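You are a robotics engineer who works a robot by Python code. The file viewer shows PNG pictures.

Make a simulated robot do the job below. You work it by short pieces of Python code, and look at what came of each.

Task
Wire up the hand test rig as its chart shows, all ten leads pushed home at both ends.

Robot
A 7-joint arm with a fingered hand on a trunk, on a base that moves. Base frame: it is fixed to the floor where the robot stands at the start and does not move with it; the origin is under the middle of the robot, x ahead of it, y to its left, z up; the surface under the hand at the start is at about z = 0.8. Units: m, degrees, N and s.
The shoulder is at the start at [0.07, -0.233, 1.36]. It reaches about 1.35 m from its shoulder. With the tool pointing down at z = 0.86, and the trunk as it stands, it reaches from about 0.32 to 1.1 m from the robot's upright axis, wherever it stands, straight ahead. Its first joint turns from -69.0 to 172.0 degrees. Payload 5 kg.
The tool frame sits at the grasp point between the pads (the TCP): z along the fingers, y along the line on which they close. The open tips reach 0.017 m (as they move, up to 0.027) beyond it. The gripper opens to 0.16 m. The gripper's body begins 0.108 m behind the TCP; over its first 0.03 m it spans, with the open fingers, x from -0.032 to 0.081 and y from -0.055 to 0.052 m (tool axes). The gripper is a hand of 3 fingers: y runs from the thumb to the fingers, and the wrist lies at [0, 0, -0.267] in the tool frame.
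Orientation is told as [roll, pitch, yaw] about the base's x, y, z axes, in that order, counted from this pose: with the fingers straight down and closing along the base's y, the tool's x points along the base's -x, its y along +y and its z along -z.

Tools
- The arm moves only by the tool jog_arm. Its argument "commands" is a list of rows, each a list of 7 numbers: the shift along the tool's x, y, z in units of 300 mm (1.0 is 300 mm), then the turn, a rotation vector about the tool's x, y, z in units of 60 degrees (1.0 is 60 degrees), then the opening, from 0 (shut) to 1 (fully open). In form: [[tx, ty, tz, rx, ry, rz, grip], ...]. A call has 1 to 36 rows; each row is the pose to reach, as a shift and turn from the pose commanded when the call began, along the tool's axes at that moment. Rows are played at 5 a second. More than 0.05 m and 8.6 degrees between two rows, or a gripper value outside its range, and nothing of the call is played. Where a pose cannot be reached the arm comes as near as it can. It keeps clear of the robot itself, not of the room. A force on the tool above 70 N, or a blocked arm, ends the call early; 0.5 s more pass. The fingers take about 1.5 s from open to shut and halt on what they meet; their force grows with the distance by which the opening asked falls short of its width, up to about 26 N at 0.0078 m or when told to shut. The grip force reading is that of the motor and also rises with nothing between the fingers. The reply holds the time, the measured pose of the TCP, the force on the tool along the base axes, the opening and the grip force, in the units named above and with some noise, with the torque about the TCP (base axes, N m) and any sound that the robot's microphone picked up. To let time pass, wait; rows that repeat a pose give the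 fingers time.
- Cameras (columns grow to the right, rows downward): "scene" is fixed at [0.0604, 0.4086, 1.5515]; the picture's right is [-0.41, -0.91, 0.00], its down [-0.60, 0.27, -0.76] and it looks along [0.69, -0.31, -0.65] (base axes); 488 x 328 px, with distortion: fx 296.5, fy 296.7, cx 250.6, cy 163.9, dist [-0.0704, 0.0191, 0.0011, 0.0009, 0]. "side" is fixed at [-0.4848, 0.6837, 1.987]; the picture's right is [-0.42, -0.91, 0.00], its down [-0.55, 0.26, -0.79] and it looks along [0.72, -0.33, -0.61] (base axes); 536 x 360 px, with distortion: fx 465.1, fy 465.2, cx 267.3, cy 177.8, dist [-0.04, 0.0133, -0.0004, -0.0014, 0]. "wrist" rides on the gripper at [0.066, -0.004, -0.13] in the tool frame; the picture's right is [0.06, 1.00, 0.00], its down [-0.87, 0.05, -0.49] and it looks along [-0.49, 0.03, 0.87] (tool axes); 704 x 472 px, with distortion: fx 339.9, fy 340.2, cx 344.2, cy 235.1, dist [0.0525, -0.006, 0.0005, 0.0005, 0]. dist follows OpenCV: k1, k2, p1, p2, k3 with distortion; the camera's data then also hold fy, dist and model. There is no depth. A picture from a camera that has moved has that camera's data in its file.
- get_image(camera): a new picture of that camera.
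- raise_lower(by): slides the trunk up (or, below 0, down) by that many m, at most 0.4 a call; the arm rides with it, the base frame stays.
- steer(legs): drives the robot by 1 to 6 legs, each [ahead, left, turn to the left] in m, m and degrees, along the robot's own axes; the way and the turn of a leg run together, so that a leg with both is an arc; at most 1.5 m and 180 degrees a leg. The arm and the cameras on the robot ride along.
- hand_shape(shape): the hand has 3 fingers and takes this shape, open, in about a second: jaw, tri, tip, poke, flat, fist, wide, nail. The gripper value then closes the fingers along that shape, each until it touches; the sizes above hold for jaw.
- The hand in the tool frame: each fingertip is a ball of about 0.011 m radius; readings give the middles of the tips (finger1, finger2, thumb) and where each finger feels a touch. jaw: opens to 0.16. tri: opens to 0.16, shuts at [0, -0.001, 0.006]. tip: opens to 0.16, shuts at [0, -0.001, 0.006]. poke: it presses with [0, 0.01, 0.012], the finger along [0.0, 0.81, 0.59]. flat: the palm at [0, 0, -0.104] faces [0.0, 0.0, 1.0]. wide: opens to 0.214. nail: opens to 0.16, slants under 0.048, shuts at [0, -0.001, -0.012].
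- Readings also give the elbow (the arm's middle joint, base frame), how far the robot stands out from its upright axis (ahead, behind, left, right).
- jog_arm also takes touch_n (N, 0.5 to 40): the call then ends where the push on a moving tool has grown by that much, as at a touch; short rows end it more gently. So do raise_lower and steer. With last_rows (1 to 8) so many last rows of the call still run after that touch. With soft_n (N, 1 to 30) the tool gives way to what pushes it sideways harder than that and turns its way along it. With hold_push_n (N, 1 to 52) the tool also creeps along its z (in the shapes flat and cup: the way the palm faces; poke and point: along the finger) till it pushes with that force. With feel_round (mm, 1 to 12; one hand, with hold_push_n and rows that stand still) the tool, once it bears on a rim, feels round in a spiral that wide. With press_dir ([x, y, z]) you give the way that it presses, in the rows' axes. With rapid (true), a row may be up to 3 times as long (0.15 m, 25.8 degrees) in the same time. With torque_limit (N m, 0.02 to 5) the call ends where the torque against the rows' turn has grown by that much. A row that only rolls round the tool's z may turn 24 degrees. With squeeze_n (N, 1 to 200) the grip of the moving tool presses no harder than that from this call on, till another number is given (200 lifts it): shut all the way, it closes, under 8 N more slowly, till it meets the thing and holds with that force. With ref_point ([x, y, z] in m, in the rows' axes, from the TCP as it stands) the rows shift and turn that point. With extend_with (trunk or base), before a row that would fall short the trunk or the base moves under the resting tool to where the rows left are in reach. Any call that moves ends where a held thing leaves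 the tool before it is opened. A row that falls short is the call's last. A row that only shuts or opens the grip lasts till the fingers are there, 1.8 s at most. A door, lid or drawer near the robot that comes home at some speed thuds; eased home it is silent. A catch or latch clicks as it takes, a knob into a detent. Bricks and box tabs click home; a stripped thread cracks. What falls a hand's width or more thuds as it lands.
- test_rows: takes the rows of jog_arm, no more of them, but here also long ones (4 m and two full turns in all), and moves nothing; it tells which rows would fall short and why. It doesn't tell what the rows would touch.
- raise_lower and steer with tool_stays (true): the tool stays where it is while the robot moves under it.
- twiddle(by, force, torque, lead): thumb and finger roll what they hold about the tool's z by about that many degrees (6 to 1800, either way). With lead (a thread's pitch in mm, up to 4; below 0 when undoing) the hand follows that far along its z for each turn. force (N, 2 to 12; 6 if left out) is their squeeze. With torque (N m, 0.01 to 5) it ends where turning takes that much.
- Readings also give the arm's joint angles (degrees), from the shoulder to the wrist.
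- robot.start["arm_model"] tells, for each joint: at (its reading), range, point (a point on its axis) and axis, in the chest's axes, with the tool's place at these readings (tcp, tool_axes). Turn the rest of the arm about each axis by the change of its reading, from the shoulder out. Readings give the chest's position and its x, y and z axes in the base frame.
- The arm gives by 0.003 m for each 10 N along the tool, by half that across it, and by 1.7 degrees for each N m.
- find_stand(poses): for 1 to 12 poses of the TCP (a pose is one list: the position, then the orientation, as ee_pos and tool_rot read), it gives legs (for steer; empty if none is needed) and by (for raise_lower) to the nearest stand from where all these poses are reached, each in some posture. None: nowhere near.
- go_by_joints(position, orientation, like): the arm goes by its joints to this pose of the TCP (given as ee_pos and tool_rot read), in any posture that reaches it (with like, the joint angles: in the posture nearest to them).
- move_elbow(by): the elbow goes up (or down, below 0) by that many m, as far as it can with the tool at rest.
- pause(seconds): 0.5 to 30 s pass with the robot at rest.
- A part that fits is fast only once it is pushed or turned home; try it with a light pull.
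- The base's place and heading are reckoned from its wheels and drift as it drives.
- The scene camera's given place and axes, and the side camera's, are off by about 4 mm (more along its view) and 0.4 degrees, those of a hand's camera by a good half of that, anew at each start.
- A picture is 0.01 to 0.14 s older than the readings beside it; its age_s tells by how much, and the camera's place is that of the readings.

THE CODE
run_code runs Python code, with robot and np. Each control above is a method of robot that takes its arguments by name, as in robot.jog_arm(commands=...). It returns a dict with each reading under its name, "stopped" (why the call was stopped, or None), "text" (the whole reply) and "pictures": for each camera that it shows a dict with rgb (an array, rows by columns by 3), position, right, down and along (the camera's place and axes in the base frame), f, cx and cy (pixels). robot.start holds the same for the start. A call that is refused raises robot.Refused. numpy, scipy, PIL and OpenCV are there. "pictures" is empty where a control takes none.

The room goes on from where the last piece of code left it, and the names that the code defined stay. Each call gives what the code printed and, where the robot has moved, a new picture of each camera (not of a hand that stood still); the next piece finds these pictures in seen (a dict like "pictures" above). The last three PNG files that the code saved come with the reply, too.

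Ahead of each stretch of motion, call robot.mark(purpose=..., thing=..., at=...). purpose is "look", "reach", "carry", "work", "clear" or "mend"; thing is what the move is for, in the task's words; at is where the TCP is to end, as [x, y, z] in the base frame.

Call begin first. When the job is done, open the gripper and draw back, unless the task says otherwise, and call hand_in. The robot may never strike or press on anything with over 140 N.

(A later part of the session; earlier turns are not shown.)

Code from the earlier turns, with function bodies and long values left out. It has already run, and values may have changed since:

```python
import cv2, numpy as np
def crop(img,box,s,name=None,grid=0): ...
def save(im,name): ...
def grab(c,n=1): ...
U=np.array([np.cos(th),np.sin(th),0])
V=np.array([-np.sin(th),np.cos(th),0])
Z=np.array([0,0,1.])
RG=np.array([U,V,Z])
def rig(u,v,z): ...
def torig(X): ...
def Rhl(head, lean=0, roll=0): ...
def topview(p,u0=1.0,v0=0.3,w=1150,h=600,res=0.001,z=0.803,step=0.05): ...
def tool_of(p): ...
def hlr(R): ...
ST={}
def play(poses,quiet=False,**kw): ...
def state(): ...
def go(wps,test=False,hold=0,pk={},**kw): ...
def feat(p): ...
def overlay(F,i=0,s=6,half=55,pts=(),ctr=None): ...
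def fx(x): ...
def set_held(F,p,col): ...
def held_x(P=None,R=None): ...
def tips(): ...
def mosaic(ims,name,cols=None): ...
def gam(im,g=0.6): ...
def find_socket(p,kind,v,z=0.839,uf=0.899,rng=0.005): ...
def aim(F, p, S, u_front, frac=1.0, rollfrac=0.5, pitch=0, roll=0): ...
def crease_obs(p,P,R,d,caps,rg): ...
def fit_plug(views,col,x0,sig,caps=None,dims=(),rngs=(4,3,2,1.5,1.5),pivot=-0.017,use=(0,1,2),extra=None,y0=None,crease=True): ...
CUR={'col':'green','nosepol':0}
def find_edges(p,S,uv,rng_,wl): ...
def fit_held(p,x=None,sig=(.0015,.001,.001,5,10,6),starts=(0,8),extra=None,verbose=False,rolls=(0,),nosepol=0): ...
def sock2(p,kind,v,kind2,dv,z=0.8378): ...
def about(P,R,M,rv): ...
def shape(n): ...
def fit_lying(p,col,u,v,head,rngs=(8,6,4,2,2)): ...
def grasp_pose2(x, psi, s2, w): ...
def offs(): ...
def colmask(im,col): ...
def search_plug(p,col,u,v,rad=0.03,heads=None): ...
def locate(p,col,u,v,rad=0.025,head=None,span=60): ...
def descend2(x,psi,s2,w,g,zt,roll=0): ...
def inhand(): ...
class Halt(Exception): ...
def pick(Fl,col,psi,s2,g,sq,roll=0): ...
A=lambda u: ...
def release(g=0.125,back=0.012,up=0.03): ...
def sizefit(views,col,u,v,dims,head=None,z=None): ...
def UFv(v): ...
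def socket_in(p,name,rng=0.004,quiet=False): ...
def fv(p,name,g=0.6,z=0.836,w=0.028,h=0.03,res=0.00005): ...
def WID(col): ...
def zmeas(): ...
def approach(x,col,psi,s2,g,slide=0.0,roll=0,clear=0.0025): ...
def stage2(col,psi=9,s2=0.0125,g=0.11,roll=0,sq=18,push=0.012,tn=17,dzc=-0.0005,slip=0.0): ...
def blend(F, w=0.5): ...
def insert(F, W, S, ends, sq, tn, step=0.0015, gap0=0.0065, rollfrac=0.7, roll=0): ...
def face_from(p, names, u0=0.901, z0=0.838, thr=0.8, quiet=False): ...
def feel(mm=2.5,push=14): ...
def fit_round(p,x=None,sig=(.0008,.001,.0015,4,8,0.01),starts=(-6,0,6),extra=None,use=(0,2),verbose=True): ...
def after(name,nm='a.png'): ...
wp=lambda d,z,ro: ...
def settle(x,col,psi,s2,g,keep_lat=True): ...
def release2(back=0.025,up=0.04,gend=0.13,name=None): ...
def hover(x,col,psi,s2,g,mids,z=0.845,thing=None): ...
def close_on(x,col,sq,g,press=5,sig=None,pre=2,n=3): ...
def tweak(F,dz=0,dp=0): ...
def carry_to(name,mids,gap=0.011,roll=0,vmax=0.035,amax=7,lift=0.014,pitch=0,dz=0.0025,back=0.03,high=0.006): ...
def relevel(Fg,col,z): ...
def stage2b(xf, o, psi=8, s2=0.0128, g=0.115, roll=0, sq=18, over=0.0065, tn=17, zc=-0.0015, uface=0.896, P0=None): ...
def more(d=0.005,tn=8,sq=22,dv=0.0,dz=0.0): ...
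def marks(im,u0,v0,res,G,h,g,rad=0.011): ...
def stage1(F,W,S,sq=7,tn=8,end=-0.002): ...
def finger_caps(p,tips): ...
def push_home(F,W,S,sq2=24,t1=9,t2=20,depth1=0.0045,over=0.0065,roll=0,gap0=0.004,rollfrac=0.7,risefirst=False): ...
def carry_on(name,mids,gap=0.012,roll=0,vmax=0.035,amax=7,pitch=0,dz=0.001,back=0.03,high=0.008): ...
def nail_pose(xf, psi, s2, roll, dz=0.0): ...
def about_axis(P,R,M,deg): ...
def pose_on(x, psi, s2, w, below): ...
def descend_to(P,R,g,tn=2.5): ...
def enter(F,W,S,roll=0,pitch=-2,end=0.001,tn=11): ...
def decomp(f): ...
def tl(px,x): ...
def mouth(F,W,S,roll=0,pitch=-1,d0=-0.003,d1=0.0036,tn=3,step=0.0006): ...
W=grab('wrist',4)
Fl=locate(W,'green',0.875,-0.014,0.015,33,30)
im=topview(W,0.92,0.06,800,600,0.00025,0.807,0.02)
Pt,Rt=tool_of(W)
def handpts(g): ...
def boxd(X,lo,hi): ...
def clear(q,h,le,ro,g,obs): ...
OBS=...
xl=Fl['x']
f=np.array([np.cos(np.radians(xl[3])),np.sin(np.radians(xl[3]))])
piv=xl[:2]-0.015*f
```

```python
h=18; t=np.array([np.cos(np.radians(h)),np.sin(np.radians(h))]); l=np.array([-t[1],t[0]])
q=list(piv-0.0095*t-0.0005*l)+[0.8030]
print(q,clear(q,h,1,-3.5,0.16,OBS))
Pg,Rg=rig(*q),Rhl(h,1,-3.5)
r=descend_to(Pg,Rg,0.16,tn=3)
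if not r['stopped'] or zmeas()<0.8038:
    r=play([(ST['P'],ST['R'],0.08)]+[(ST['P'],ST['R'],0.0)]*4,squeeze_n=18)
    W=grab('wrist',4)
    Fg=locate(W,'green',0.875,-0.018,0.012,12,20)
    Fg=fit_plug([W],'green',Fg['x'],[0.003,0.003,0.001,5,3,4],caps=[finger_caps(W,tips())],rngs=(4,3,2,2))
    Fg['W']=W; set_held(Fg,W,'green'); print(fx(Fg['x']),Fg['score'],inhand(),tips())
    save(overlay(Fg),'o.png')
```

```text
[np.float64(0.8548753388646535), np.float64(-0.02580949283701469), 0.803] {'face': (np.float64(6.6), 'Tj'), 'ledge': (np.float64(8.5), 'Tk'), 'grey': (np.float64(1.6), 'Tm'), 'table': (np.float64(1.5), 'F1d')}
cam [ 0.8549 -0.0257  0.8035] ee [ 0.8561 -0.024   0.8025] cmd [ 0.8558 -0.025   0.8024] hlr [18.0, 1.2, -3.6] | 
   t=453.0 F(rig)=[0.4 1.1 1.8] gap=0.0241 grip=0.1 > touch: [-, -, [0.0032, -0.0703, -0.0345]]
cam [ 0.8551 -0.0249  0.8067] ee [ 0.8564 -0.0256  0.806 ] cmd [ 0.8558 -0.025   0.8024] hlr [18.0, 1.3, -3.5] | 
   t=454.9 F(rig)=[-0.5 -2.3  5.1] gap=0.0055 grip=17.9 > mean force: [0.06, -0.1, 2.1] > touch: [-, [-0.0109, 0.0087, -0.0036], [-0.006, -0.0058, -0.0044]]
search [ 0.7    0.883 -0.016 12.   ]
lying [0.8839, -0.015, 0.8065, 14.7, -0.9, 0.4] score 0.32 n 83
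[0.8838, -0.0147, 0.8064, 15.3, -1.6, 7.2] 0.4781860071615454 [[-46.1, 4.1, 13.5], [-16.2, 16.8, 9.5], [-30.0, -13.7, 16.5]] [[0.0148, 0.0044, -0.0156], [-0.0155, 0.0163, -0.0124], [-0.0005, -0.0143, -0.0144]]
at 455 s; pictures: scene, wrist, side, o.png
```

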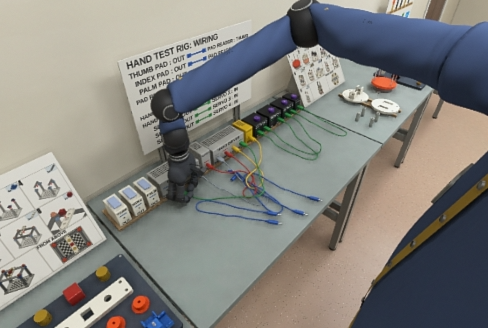

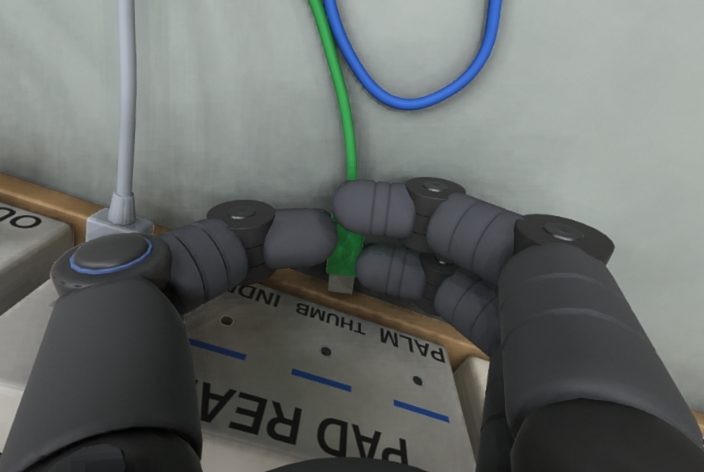

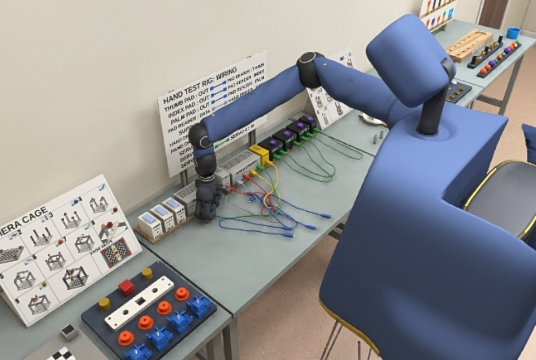

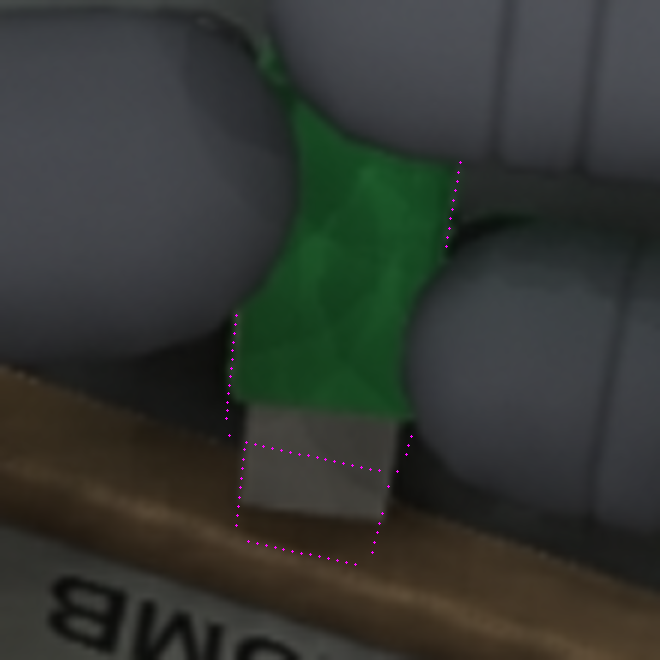

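```python
CUR['col']='green'
Fg=fit_plug([W],'green',[0.879,-0.0165,0.8068,15,0,0],[0.003,0.003,0.001,5,3,4],caps=[finger_caps(W,tips())],rngs=(4,3,2,2))
Fg['W']=W; set_held(Fg,W,'green'); print(fx(Fg['x']),Fg['score'],inhand(),tips())
save(overlay(Fg),'o.png')
Pg,Rg=pose_on([Fg['x'][0],Fg['x'][1],0.8068,Fg['x'][3],0.5,-2],7,0.0103,0.014,0.0045)
print(torig(Pg),hlr(Rg),torig(tool_of(W)[0]),state(),clear(torig(Pg),*hlr(Rg),0.11,OBS))
```

```text
[0.8787, -0.0164, 0.8076, 15.0, 0.1, -0.3] 0.7237670440546663 [[-40.4, 2.4, 14.1], [-10.7, 15.7, 10.9], [-24.1, -15.5, 14.3]] [[0.0148, 0.0044, -0.0156], [-0.0155, 0.0163, -0.0124], [-0.0005, -0.0143, -0.0144]]
[ 0.85645855 -0.02333746  0.80212811] [21.95  0.25 -2.05] [ 0.85509566 -0.02486233  0.80666906] [ 0.85584317 -0.02501692  0.80240281 18.          1.         -3.5
  0.        ] {'face': (np.float64(0.2), 'Tj'), 'ledge': (np.float64(4.5), 'Tk'), 'grey': (np.float64(4.1), 'Tj'), 'table': (np.float64(1.7), 'F1d')}
at 455 s; pictures: o.png
```

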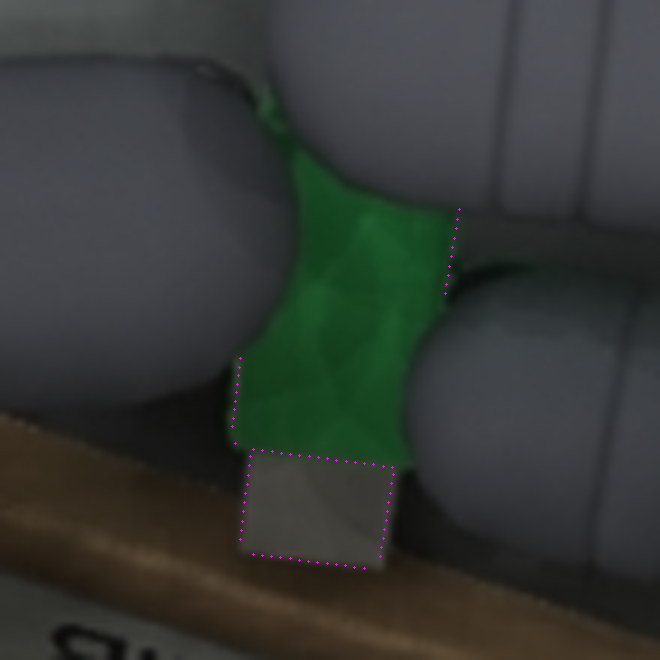

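```python
dd=-0.012*U+0.008*V
robot.mark(purpose='mend',thing='seat the grip on the green lead plug',at=[float(a) for a in Pg+dd])
O=ST['P']-tool_of(W)[0]; O[2]=-0.0003
P0=ST['P']+0.003*Z; Rr=ST['R'].copy()
Pg,Rg=pose_on([Fg['x'][0],Fg['x'][1],0.8068,Fg['x'][3]+1,0.3,-1.5],7,0.0100,0.014,0.0047)
P1=Pg+O+dd
rows=[(P0+dd*0.35,Rr,0.0),(P0+dd*0.75,Rr,0.0),(P0+dd,Rr,0.0),(P0+dd,Rr,0.11),(P1+0.0015*Z,Rg,0.11),(P1,Rg,0.11),(P1,Rg,0.11)]
r=play(rows,quiet=True)
W=grab('wrist',3)
xq=Fg['x'].copy(); xq[0]-=0.012; xq[1]+=0.008
Fl=fit_lying(W,'green',xq[0],xq[1],18,rngs=(6,4,3,2,2))
Pq,Rq=pose_on([Fl['x'][0],Fl['x'][1],0.8068,16,0.3,-1.5],7,0.0100,0.014,0.0047)
print('off',torig(Pq-tool_of(W)[0]),zmeas(),r['text'][-200:])
save(overlay(Fl),'o.png')
```

```text
lying [0.8646, -0.0031, 0.807, 35.5, 0.4, 0.1] score 0.86 n 159
off [-0.00117357  0.00504312 -0.00176217] 0.8032824147627803 eading: [0.0291, 0.0524, 23.8]
stands out: [0.863, 0.28, 0.28, 0.488]
chest position: [0.0376, 0.0511, 1.3778]
chest axes: [[0.9149, 0.4037, -0.0053], [-0.4037, 0.9149, 0.0027], [0.006, -0.0003, 1.0]]
at 457 s; pictures: scene, wrist, side, o.png
```

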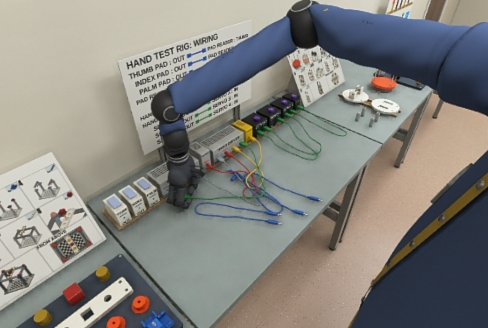

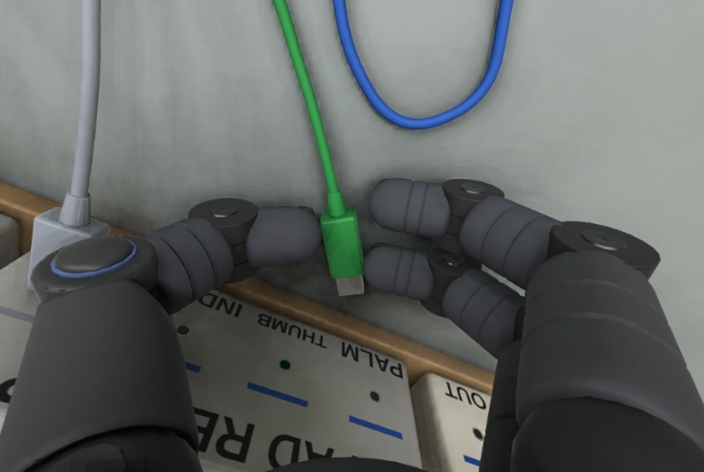

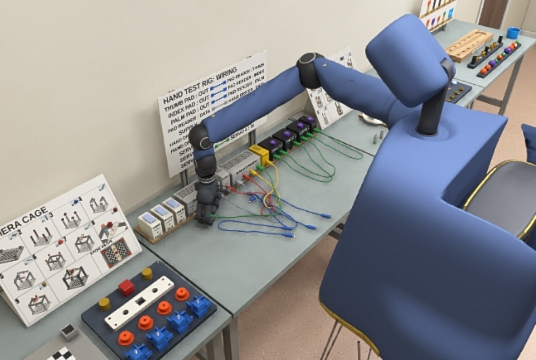

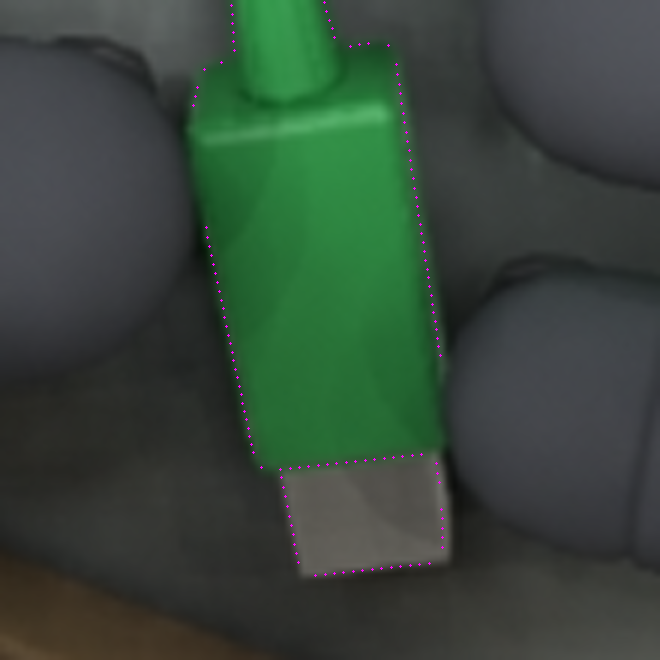

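```python
xl=Fl['x']; f=np.array([np.cos(np.radians(xl[3])),np.sin(np.radians(xl[3]))]); piv=xl[:2]-0.015*f
h=28; t=np.array([np.cos(np.radians(h)),np.sin(np.radians(h))]); l=np.array([-t[1],t[0]])
q=np.array(list(piv-0.0077*t+0.0003*l)+[0.8018])
print(q,clear(q,h,0.5,-1.5,0.11,OBS))
o=torig(ST['P'])-torig(tool_of(W)[0]); o[2]=torig(ST['P'])[2]-zmeas(); print(o)
P1=rig(*(q+o)); Rg=Rhl(h,0.5,-1.5)
r=play([(P1,Rg,0.11)]*2+[(P1,Rg,0.0)]*4,squeeze_n=18)
W=grab('wrist',4)
t2=np.array([np.cos(np.radians(21)),np.sin(np.radians(21))]); fr=piv+0.015*t2
Fg=fit_plug([W],'green',[fr[0],fr[1],0.8068,21,0,0],[0.003,0.003,0.001,5,3,4],caps=[finger_caps(W,tips())],rngs=(5,4,3,2,2))
Fg['W']=W; set_held(Fg,W,'green'); print(fx(Fg['x']),Fg['score'],inhand(),tips())
save(overlay(Fg),'o.png')
```

```text
[ 0.8454761  -0.01517279  0.8018    ] {'face': (np.float64(4.7), 'Tj'), 'ledge': (np.float64(10.0), 'Tk'), 'grey': (np.float64(9.5), 'Tj'), 'table': (np.float64(1.5), 'F1d')}
[ 0.00162762 -0.0003677  -0.00157976]
cam [ 0.8458 -0.0151  0.8017] ee [ 0.8462 -0.0145  0.8025] cmd [ 0.8471 -0.0155  0.8002] hlr [27.9, 0.7, -1.7] | 
   t=459.4 F(rig)=[-0.9 -0.3  1.4] gap=0.0079 grip=12.9 > mean force: [-0.13, -0.19, 0.4] > touch: [[0.0109, 0.0024, -0.0051], [-0.0155, 0.0078, -0.0094], [-0.0003, -0.0081, -0.0107]]
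[0.8666, -0.0042, 0.8074, 29.3, -0.6, -4.4] 0.8031704596554737 [[-38.2, 10.2, 5.6], [-8.4, 17.0, 6.8], [-24.6, -16.5, 7.0]] [[0.0147, 0.0092, -0.0114], [-0.0149, 0.0168, -0.0116], [0.0004, -0.0171, -0.0137]]
at 459 s; pictures: scene, wrist, side, o.png
```

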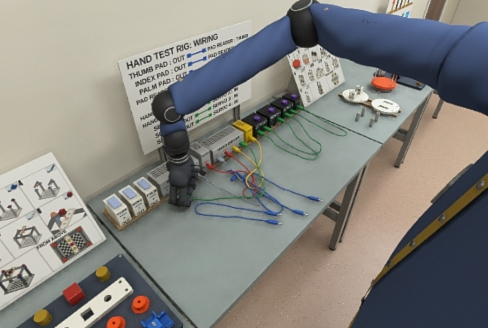

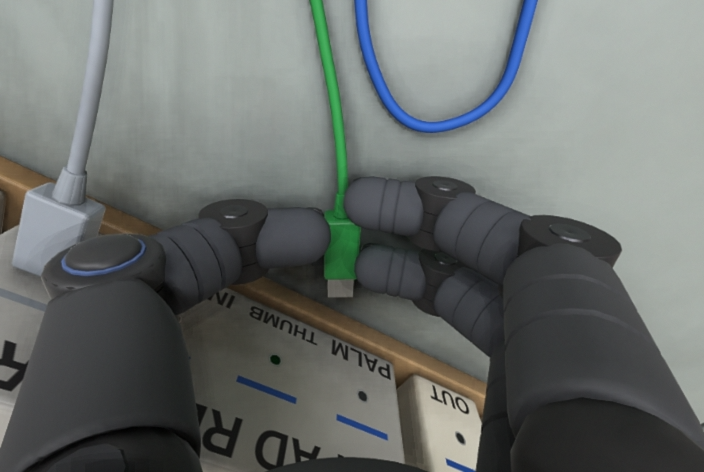

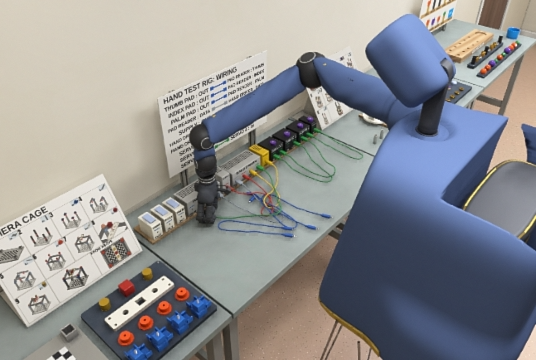

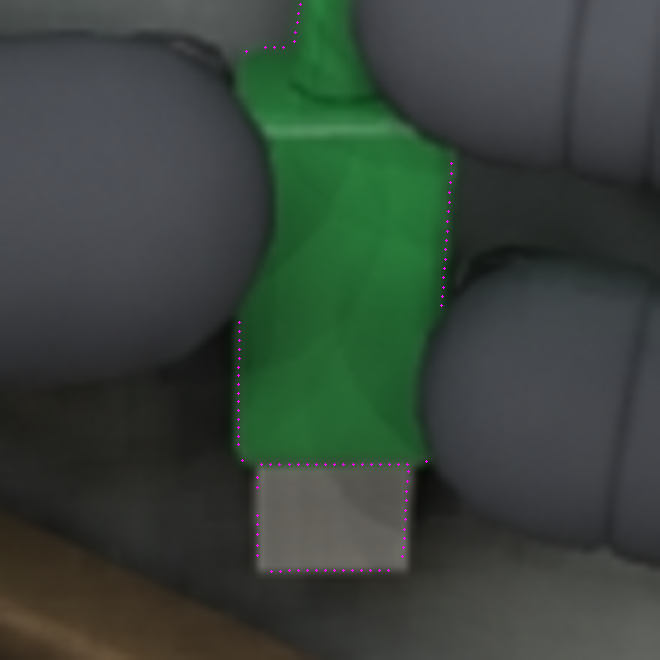

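```python
s=state()
robot.mark(purpose='carry',thing='green lead plug to its socket (servo 1 IN)',at=[float(a) for a in rig(0.853,-0.537,0.838)])
r=go([[s[0]-0.004,s[1]-0.001,s[2]+0.012,s[3],s[4],s[5],0]],pk=dict(vmax=0.005,ease=(0,0)),hold=1,squeeze_n=18)
W=grab('wrist',4)
F=fit_held(W,starts=(-3,3),verbose=True); set_held(F,W,'green'); print(inhand(),tips())
save(overlay(F),'o.png')
```

```text
cam [ 0.8436 -0.0157  0.8135] ee [ 0.8436 -0.016   0.813 ] cmd [ 0.8431 -0.0165  0.8122] hlr [27.8, 0.7, -1.6] | 
   t=460.5 F(rig)=[-0.6 -0.8 -0.4] gap=0.0066 grip=12.6 > touch: [[0.0107, 0.003, -0.0038], [-0.0148, 0.0073, -0.0082], [0.0003, -0.0082, -0.0092]]
    [0.8646, -0.0051, 0.8189, 28.2, -0.7, -6.0] 0.92 101
    [0.8646, -0.0051, 0.8189, 28.2, -0.7, -5.9] 0.92 101
fit [0.8646, -0.0051, 0.8189, 28.2, -0.7, -6.0] score 0.92 n 101 W 14.2 11.2 tip [0.8741 0.     0.8188]
[[-37.8, 10.6, 6.7], [-8.7, 16.9, 7.6], [-23.9, -15.6, 6.7]] [[0.0141, 0.0103, -0.0119], [-0.0149, 0.0168, -0.0116], [0.0, -0.0157, -0.0136]]
at 460 s; pictures: scene, wrist, side, o.png
```

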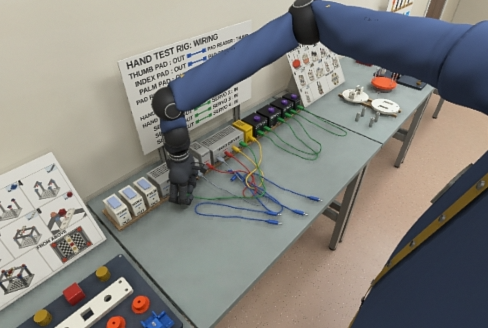

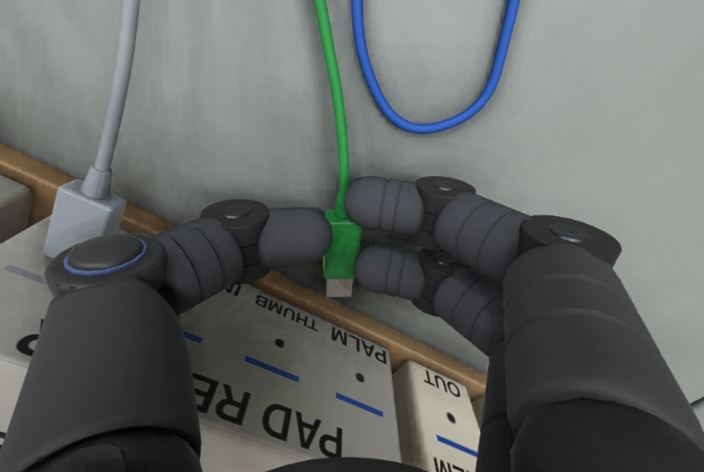

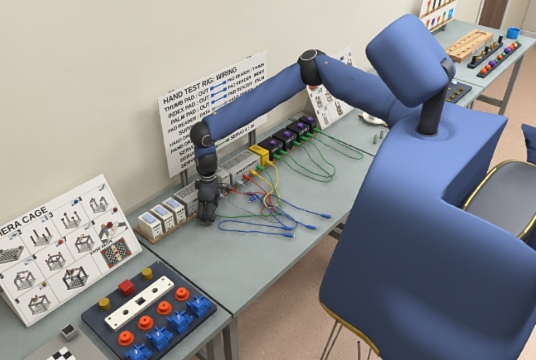

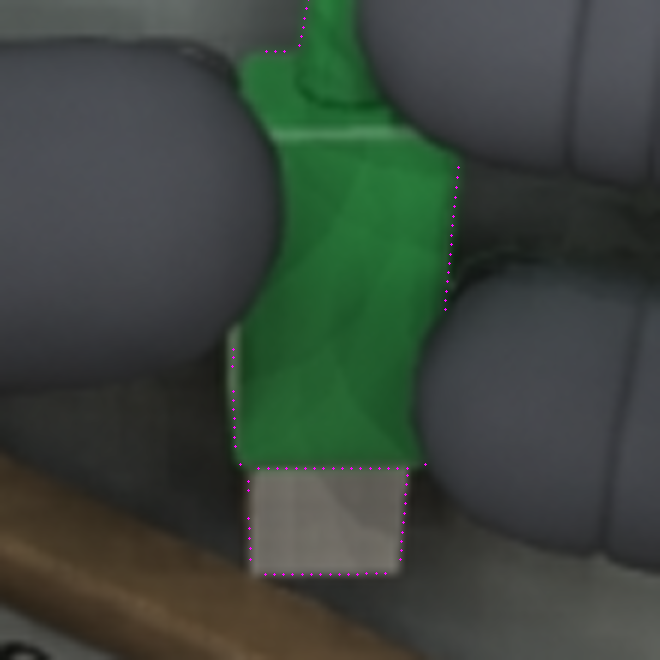

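```python
robot.mark(purpose='mend',thing='set the green plug down clear of the ledge and grip it squarely',at=[float(a) for a in rig(0.818,0.018,0.804)])
r=go([[0.826,0.008,0.812,42,1,1,0],[0.818,0.018,0.8035,48,1.5,2,0]],pk=dict(vmax=0.012,ease=(1,2)),quiet=True)
P0=ST['P'].copy(); Rr=ST['R'].copy()
r=play([(P0,Rr,0.09),(P0+0.001*Z,Rhl(51,2,1),0.13),(P0+0.001*Z,Rhl(54,2.5,0),0.13)])
W=grab('wrist',4)
xq=held_x(*tool_of(W))
Fl=locate(W,'green',xq[0],xq[1],0.012,48,20)
Pg,Rg=pose_on([Fl['x'][0],Fl['x'][1],0.8079,Fl['x'][3],3,-1],7.5,0.0102,0.014,0.0028)
print(torig(Pg),hlr(Rg),torig(tool_of(W)[0]),clear(torig(Pg),*hlr(Rg),0.13,OBS))
save(overlay(Fl),'o.png')
```

```text
cam [0.8167 0.0189 0.8063] ee [0.8188 0.0181 0.8067] cmd [0.818  0.018  0.8045] hlr [53.8, 2.8, 0.0] | 
   t=463.9 F(rig)=[-0.1 -0.4 -0.6] gap=0.0198 grip=0.2 
search [1.308e+00 8.330e-01 3.900e-02 5.300e+01]
lying [0.8328, 0.037, 0.8069, 50.6, -0.1, -1.9] score 0.86 n 171
[0.81903031 0.01871265 0.80391247] [58.08  2.84 -1.38] [0.81671892 0.01891365 0.80632116] {'face': (np.float64(8.3), 'Tj'), 'ledge': (np.float64(20.9), 'Tk'), 'grey': (np.float64(58.2), 'Tj'), 'table': (np.float64(2.9), 'F1d')}
at 464 s; pictures: scene, wrist, side, o.png
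```

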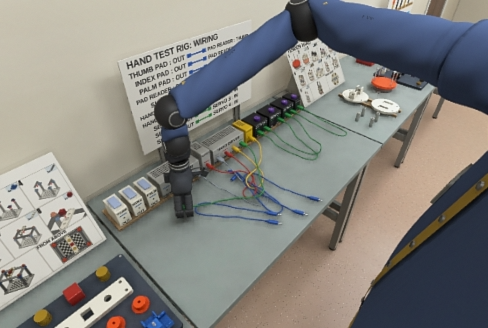

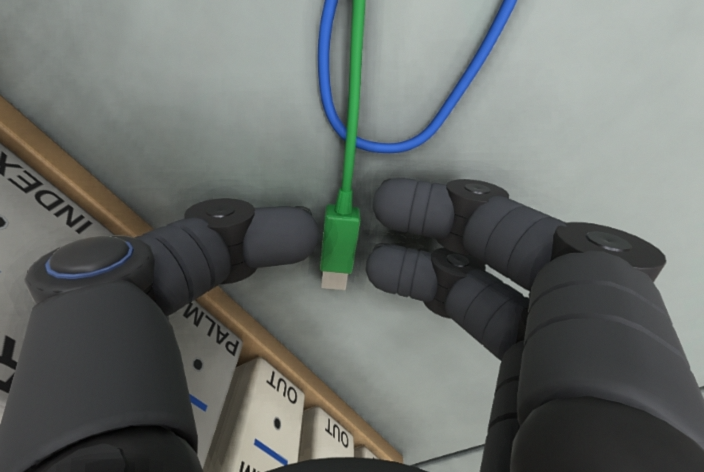

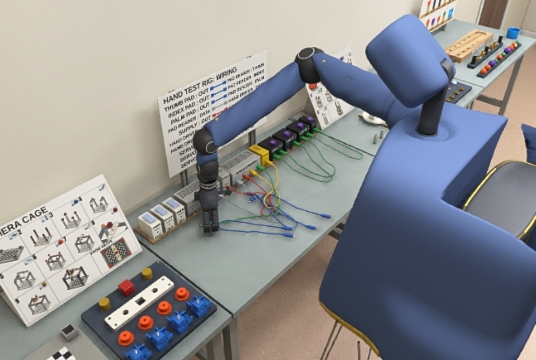

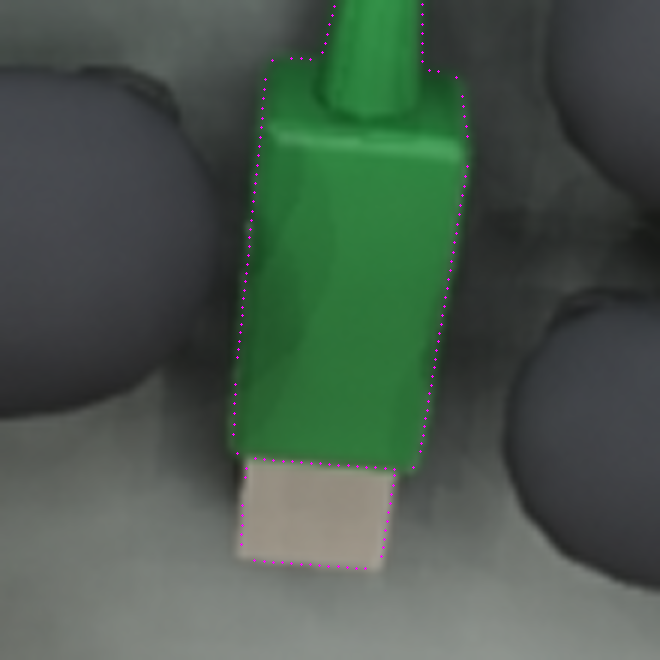

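```python
o=torig(ST['P'])-torig(tool_of(W)[0]); o[2]=torig(ST['P'])[2]-zmeas(); print(o)
P1=Pg+RG.T@o
r=play([(P1,Rg,0.13)]*2+[(P1,Rg,0.0)]*4,squeeze_n=18)
W=grab('wrist',4)
Fg=fit_plug([W],'green',Fl['x'],[0.003,0.003,0.001,5,3,4],caps=[finger_caps(W,tips())],rngs=(5,4,3,2,2))
Fg['W']=W; set_held(Fg,W,'green'); print(fx(Fg['x']),Fg['score'],inhand(),tips())
save(overlay(Fg),'o.png')
```

```text
[ 0.00128108 -0.00091365 -0.00201058]
cam [0.8201 0.0168 0.8037] ee [0.8212 0.0177 0.8029] cmd [0.8203 0.0178 0.8019] hlr [57.8, 2.9, -1.7] | 
   t=466.8 F(rig)=[ 0.4 -1.3  3.3] gap=0.0057 grip=16.4 > mean force: [-0.01, -0.1, 1.18] > touch: [[0.0112, 0.0056, -0.0017], [-0.011, 0.0073, -0.0039], [-0.0047, -0.0088, -0.0043]]
[0.8334, 0.0344, 0.8067, 51.7, -0.6, -2.3] 0.9161813857028155 [[-38.8, 9.9, 8.5], [-8.0, 14.7, 8.9], [-21.0, -16.4, 9.4]] [[0.0149, 0.012, -0.0127], [-0.0162, 0.0136, -0.011], [-0.0001, -0.016, -0.0129]]
at 467 s; pictures: scene, wrist, side, o.png
```

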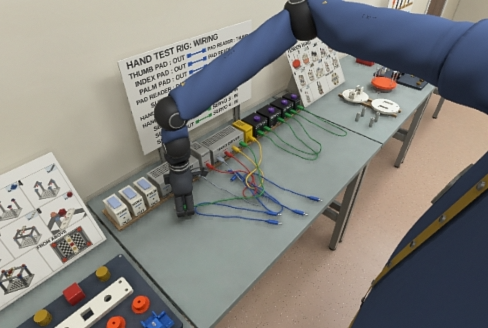

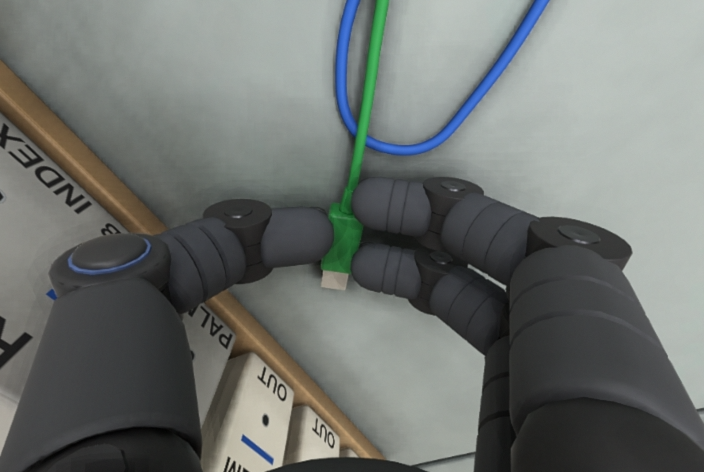

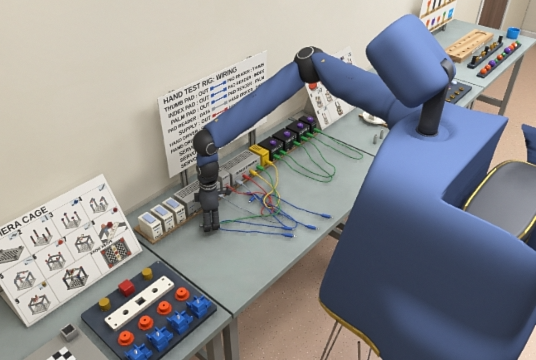

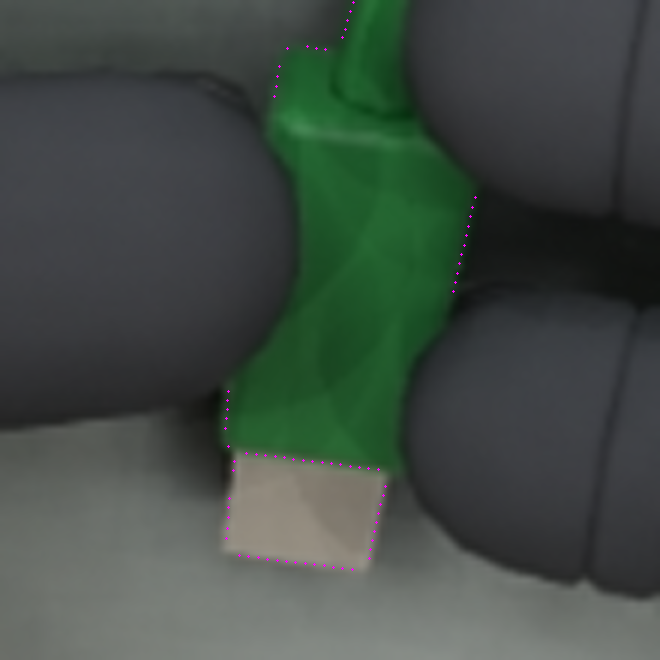

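```python
r=carry_to('S1in',[[0.79,-0.01,0.865,50,3,-1,0],[0.755,-0.20,0.90,30,3,-1,0],[0.76,-0.50,0.885,10,3,-1,0]],gap=0.008,dz=0.0012,high=0.016,back=0.035,roll=-2.3)
W=grab('wrist',5)
print('rigid',fx(held_x(*tool_of(W))))
F=fit_held(W,starts=(-4,0,4),verbose=True,nosepol=1)
S,c=socket_in(W,'S1in')
print(tips())
mosaic([overlay(F),gam(crop(Fg['W']['rgb'],(285,195,395,305),6),0.7),gam(crop(W['rgb'],(285,195,395,305),6),0.5)],'o.png',3)
```

```text
cam [ 0.8534 -0.5368  0.8402] ee [ 0.8542 -0.5379  0.8409] cmd [ 0.8553 -0.5375  0.8399] hlr [6.4, 3.5, -1.8] | 
   t=473.0 F(rig)=[ 0.4 -0.6  0.7] gap=0.0056 grip=17.7 > touch: [[0.009, 0.0051, -0.0022], [-0.0105, 0.0067, -0.0042], [-0.004, -0.0086, -0.0048]]
rigid [0.8754, -0.5362, 0.8435, 0.3, 0.0, -2.3]
    [0.8755, -0.5358, 0.8429, 2.2, -1.5, -1.3] 0.88 89
    [0.8755, -0.5358, 0.8429, 2.2, -1.5, -1.3] 0.88 89
    [0.8755, -0.5358, 0.8429, 2.2, -1.5, -1.3] 0.88 89
fit [0.8755, -0.5358, 0.8429, 2.2, -1.5, -1.3] score 0.88 n 89 W 14.3 11.5 tip [ 0.8863 -0.5353  0.8426]
socket S1in [ 0.8965 -0.5371  0.8417] in plane [ 0.8961 -0.5371  0.8421] match 0.78
[[0.0149, 0.012, -0.0127], [-0.0162, 0.0136, -0.011], [-0.0001, -0.016, -0.0129]]
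at 473 s; pictures: scene, wrist, side, o.png
```

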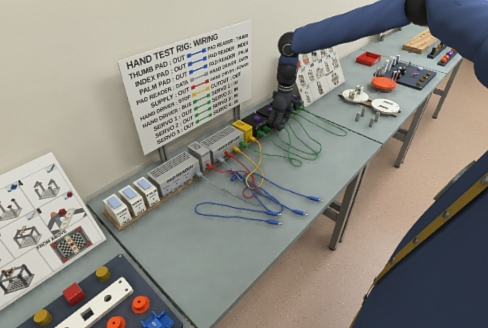

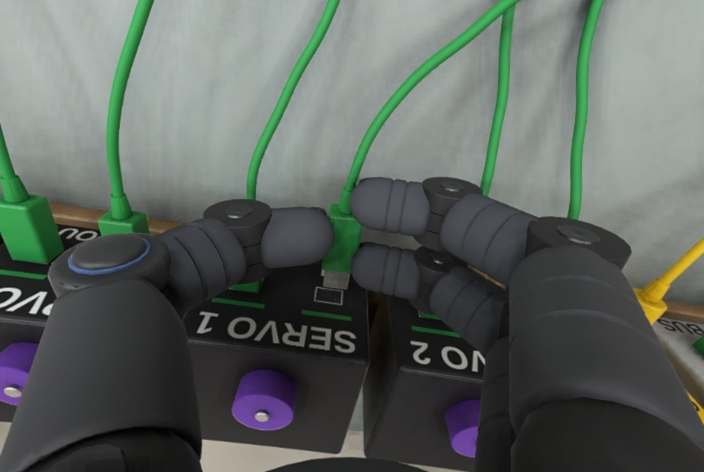

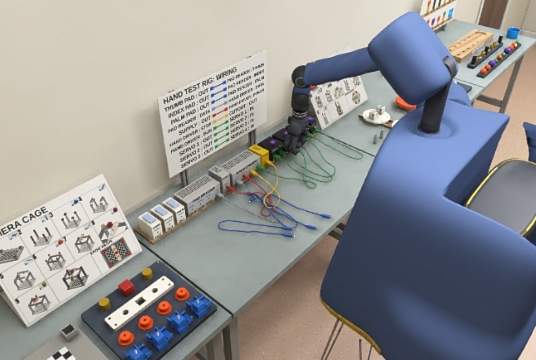

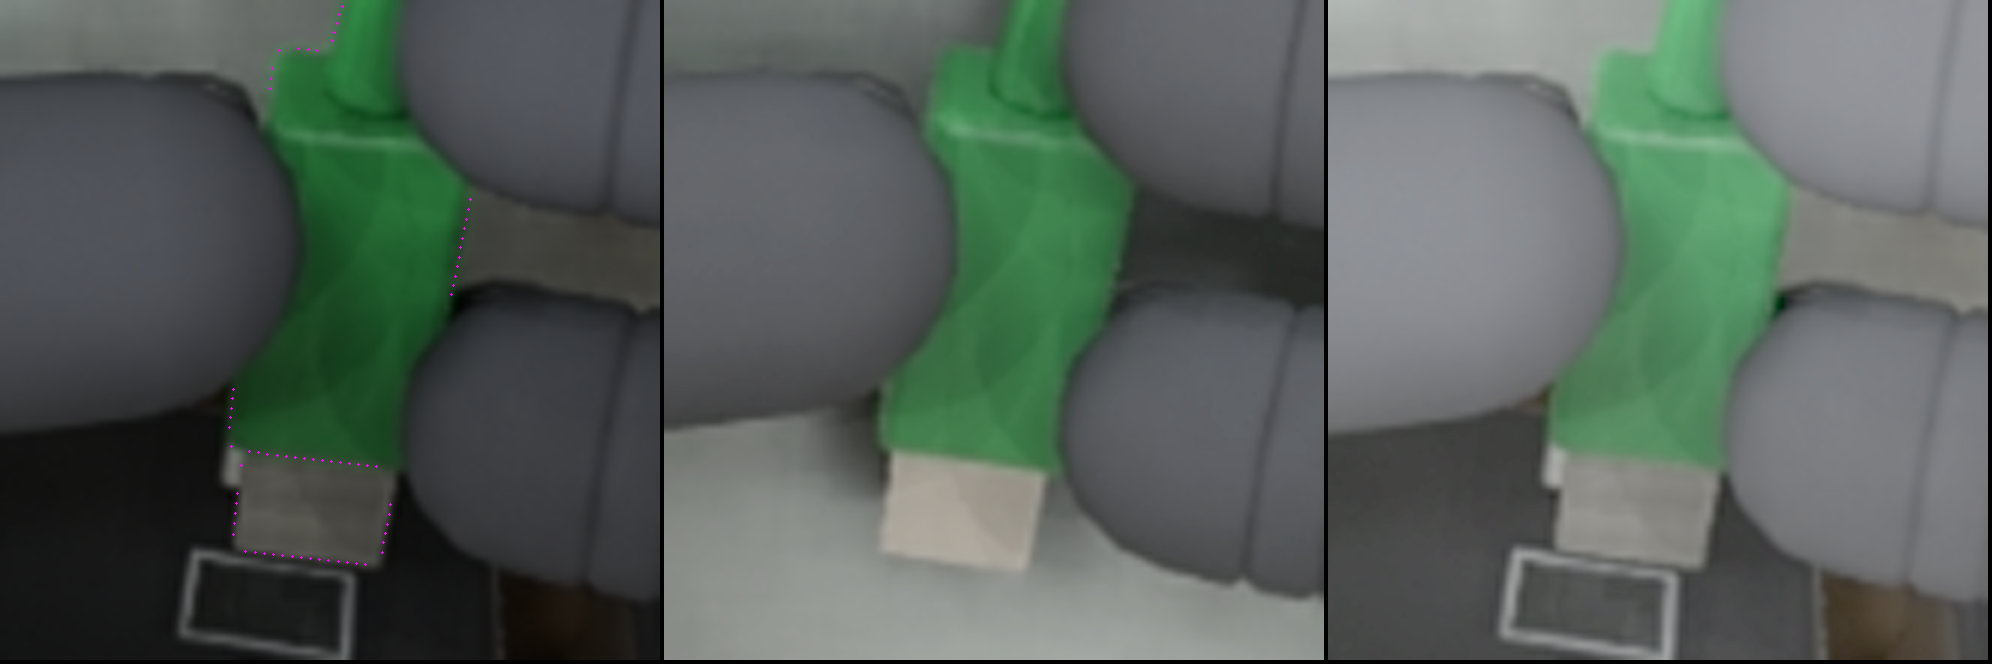

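```python
F=tweak(F,0.0002,0.6)
S=np.array([0.8964,-0.5371,0.8418])
r=mouth(F,W,S,roll=-2.2,pitch=-0.7,d1=0.0084,tn=4)
Wx=after('S1in'); print(tips())
```

```text
tool [ 3.92  3.62 -2.73] [ 0.87623993 -0.53800444  0.83867527]
cam [ 0.8653 -0.5381  0.8392] ee [ 0.8661 -0.5387  0.8398] cmd [ 0.8653 -0.5381  0.8392] hlr [4.1, 3.6, -2.8] | stopped in row 13: the force on the tool changed by as much as was ask
   t=476.0 F(rig)=[-3.  -0.4  0.8] gap=0.0015 grip=17.9 > touch: [-, [-0.0094, 0.0092, -0.0012], [-0.0078, -0.0054, -0.0022]]
nose in by -0.1 mm (commanded)
[[0.0152, 0.0023, -0.016], [-0.0156, 0.0167, -0.0098], [-0.0004, -0.013, -0.0137]]
at 476 s; pictures: scene, wrist, side, a.png
```

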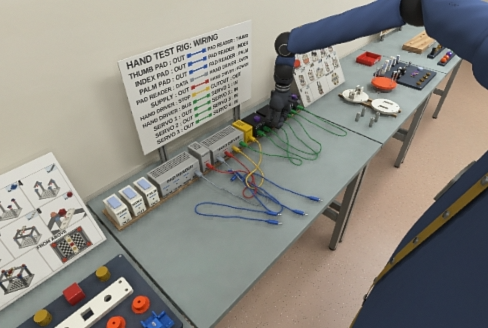

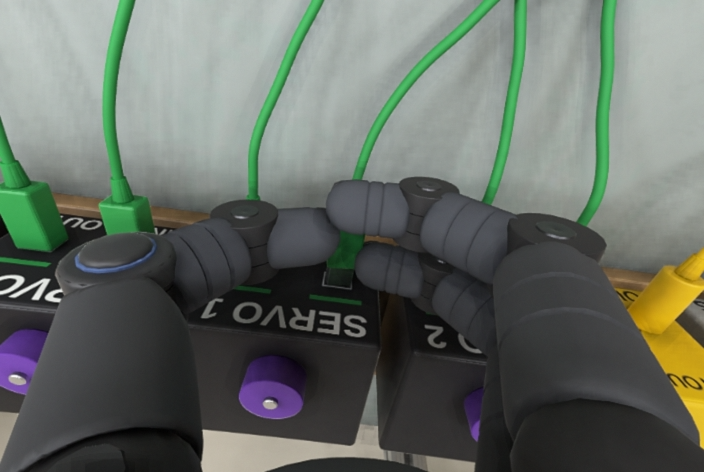

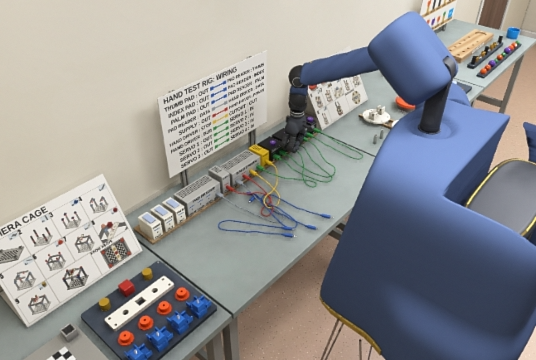

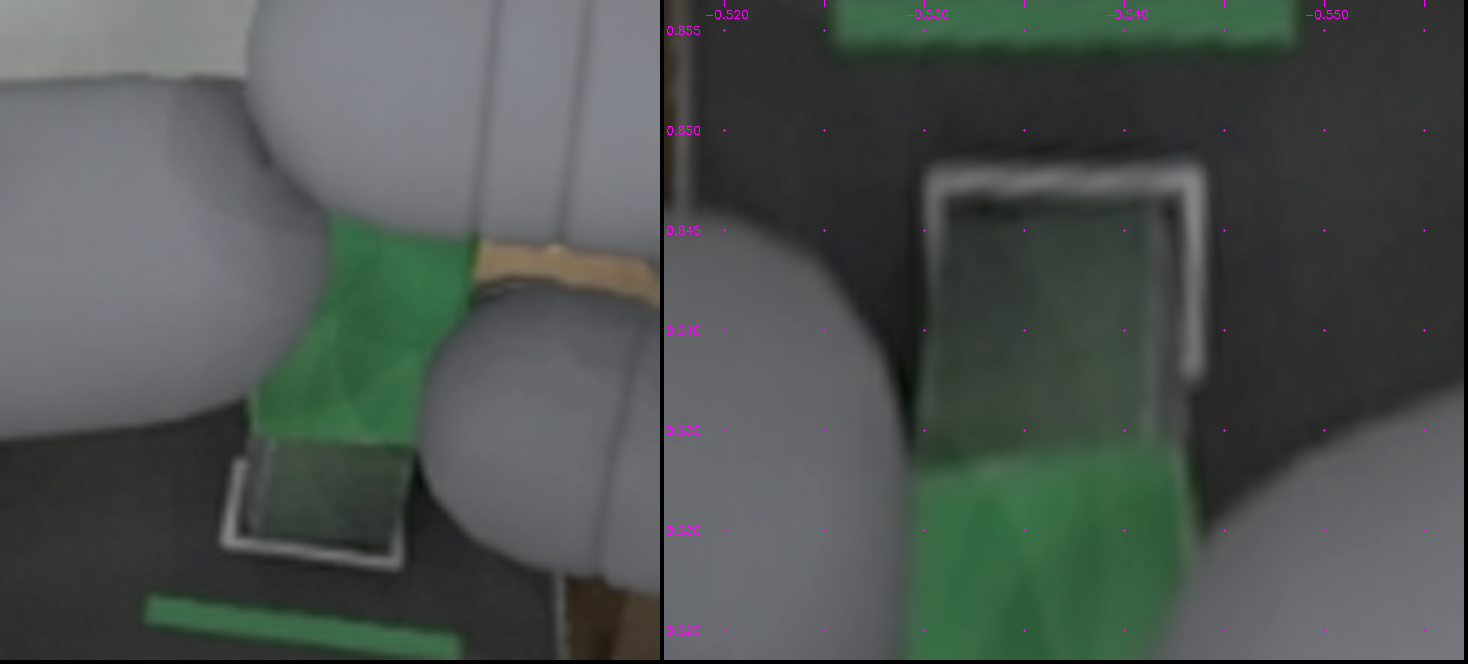

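```python
W=grab('wrist',6)
CUR['col']='green'; CUR['nosepol']=1
res=[]
for hd in (-3,3):
  for pt in (-6,0,8):
    for ro in (-4,-14):
        x0=[0.8865,-0.5365,0.841,hd,pt,ro]
        Fq=fit_plug([W],'green',x0,[0.003,0.002,0.002,8,12,12],caps=[finger_caps(W,tips())],rngs=(4,3,2,2),extra=lambda X: torig(X)[:,0]<0.8955)
        res.append(Fq); print(fx(Fq['x']),round(Fq['score'],2),Fq['n'],np.round(torig(Fq['P']+Fq['R'][:,0]*0.0108),4))
CUR['nosepol']=0
Fb=max(res,key=lambda F:F['score']*F['n'])
save(gam(overlay(Fb),0.6),'o.png')
save(gam(crop(W['rgb'],(290,150,410,300),8),0.5),'c.png')
```

```text
[0.8858, -0.5363, 0.8409, 0.2, -6.0, -6.2] 0.88 38 [ 0.8965 -0.5363  0.8397]
[0.8848, -0.5368, 0.8432, -0.7, 3.7, -11.3] 0.61 61 [ 0.8955 -0.5369  0.8439]
[0.8851, -0.5368, 0.8433, -1.2, 8.9, -11.0] 0.69 61 [ 0.8958 -0.537   0.845 ]
[0.8851, -0.5368, 0.8433, -1.2, 8.9, -12.0] 0.68 61 [ 0.8958 -0.537   0.845 ]
[0.8864, -0.5367, 0.8417, -1.2, 8.4, -12.4] 0.8 45 [ 0.8971 -0.5369  0.8433]
[0.8865, -0.5367, 0.8416, -1.2, 8.3, -13.2] 0.79 46 [ 0.8972 -0.5369  0.8431]
[0.8857, -0.5363, 0.8408, 0.3, -6.8, -6.4] 0.87 37 [ 0.8964 -0.5363  0.8396]
[0.8849, -0.5367, 0.8428, -0.5, 1.7, -10.5] 0.78 44 [ 0.8956 -0.5368  0.8432]
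[0.886, -0.5364, 0.8413, -0.3, 0.6, -8.1] 0.8 42 [ 0.8968 -0.5365  0.8415]
[0.8851, -0.5368, 0.8433, -1.0, 8.5, -11.8] 0.69 61 [ 0.8958 -0.537   0.8449]
[0.886, -0.5368, 0.8427, -1.2, 12.2, -13.1] 0.73 51 [ 0.8965 -0.537   0.845 ]
[0.8862, -0.5367, 0.842, -1.2, 9.5, -13.0] 0.77 47 [ 0.8969 -0.537   0.8438]
at 476 s; pictures: o.png, c.png
```

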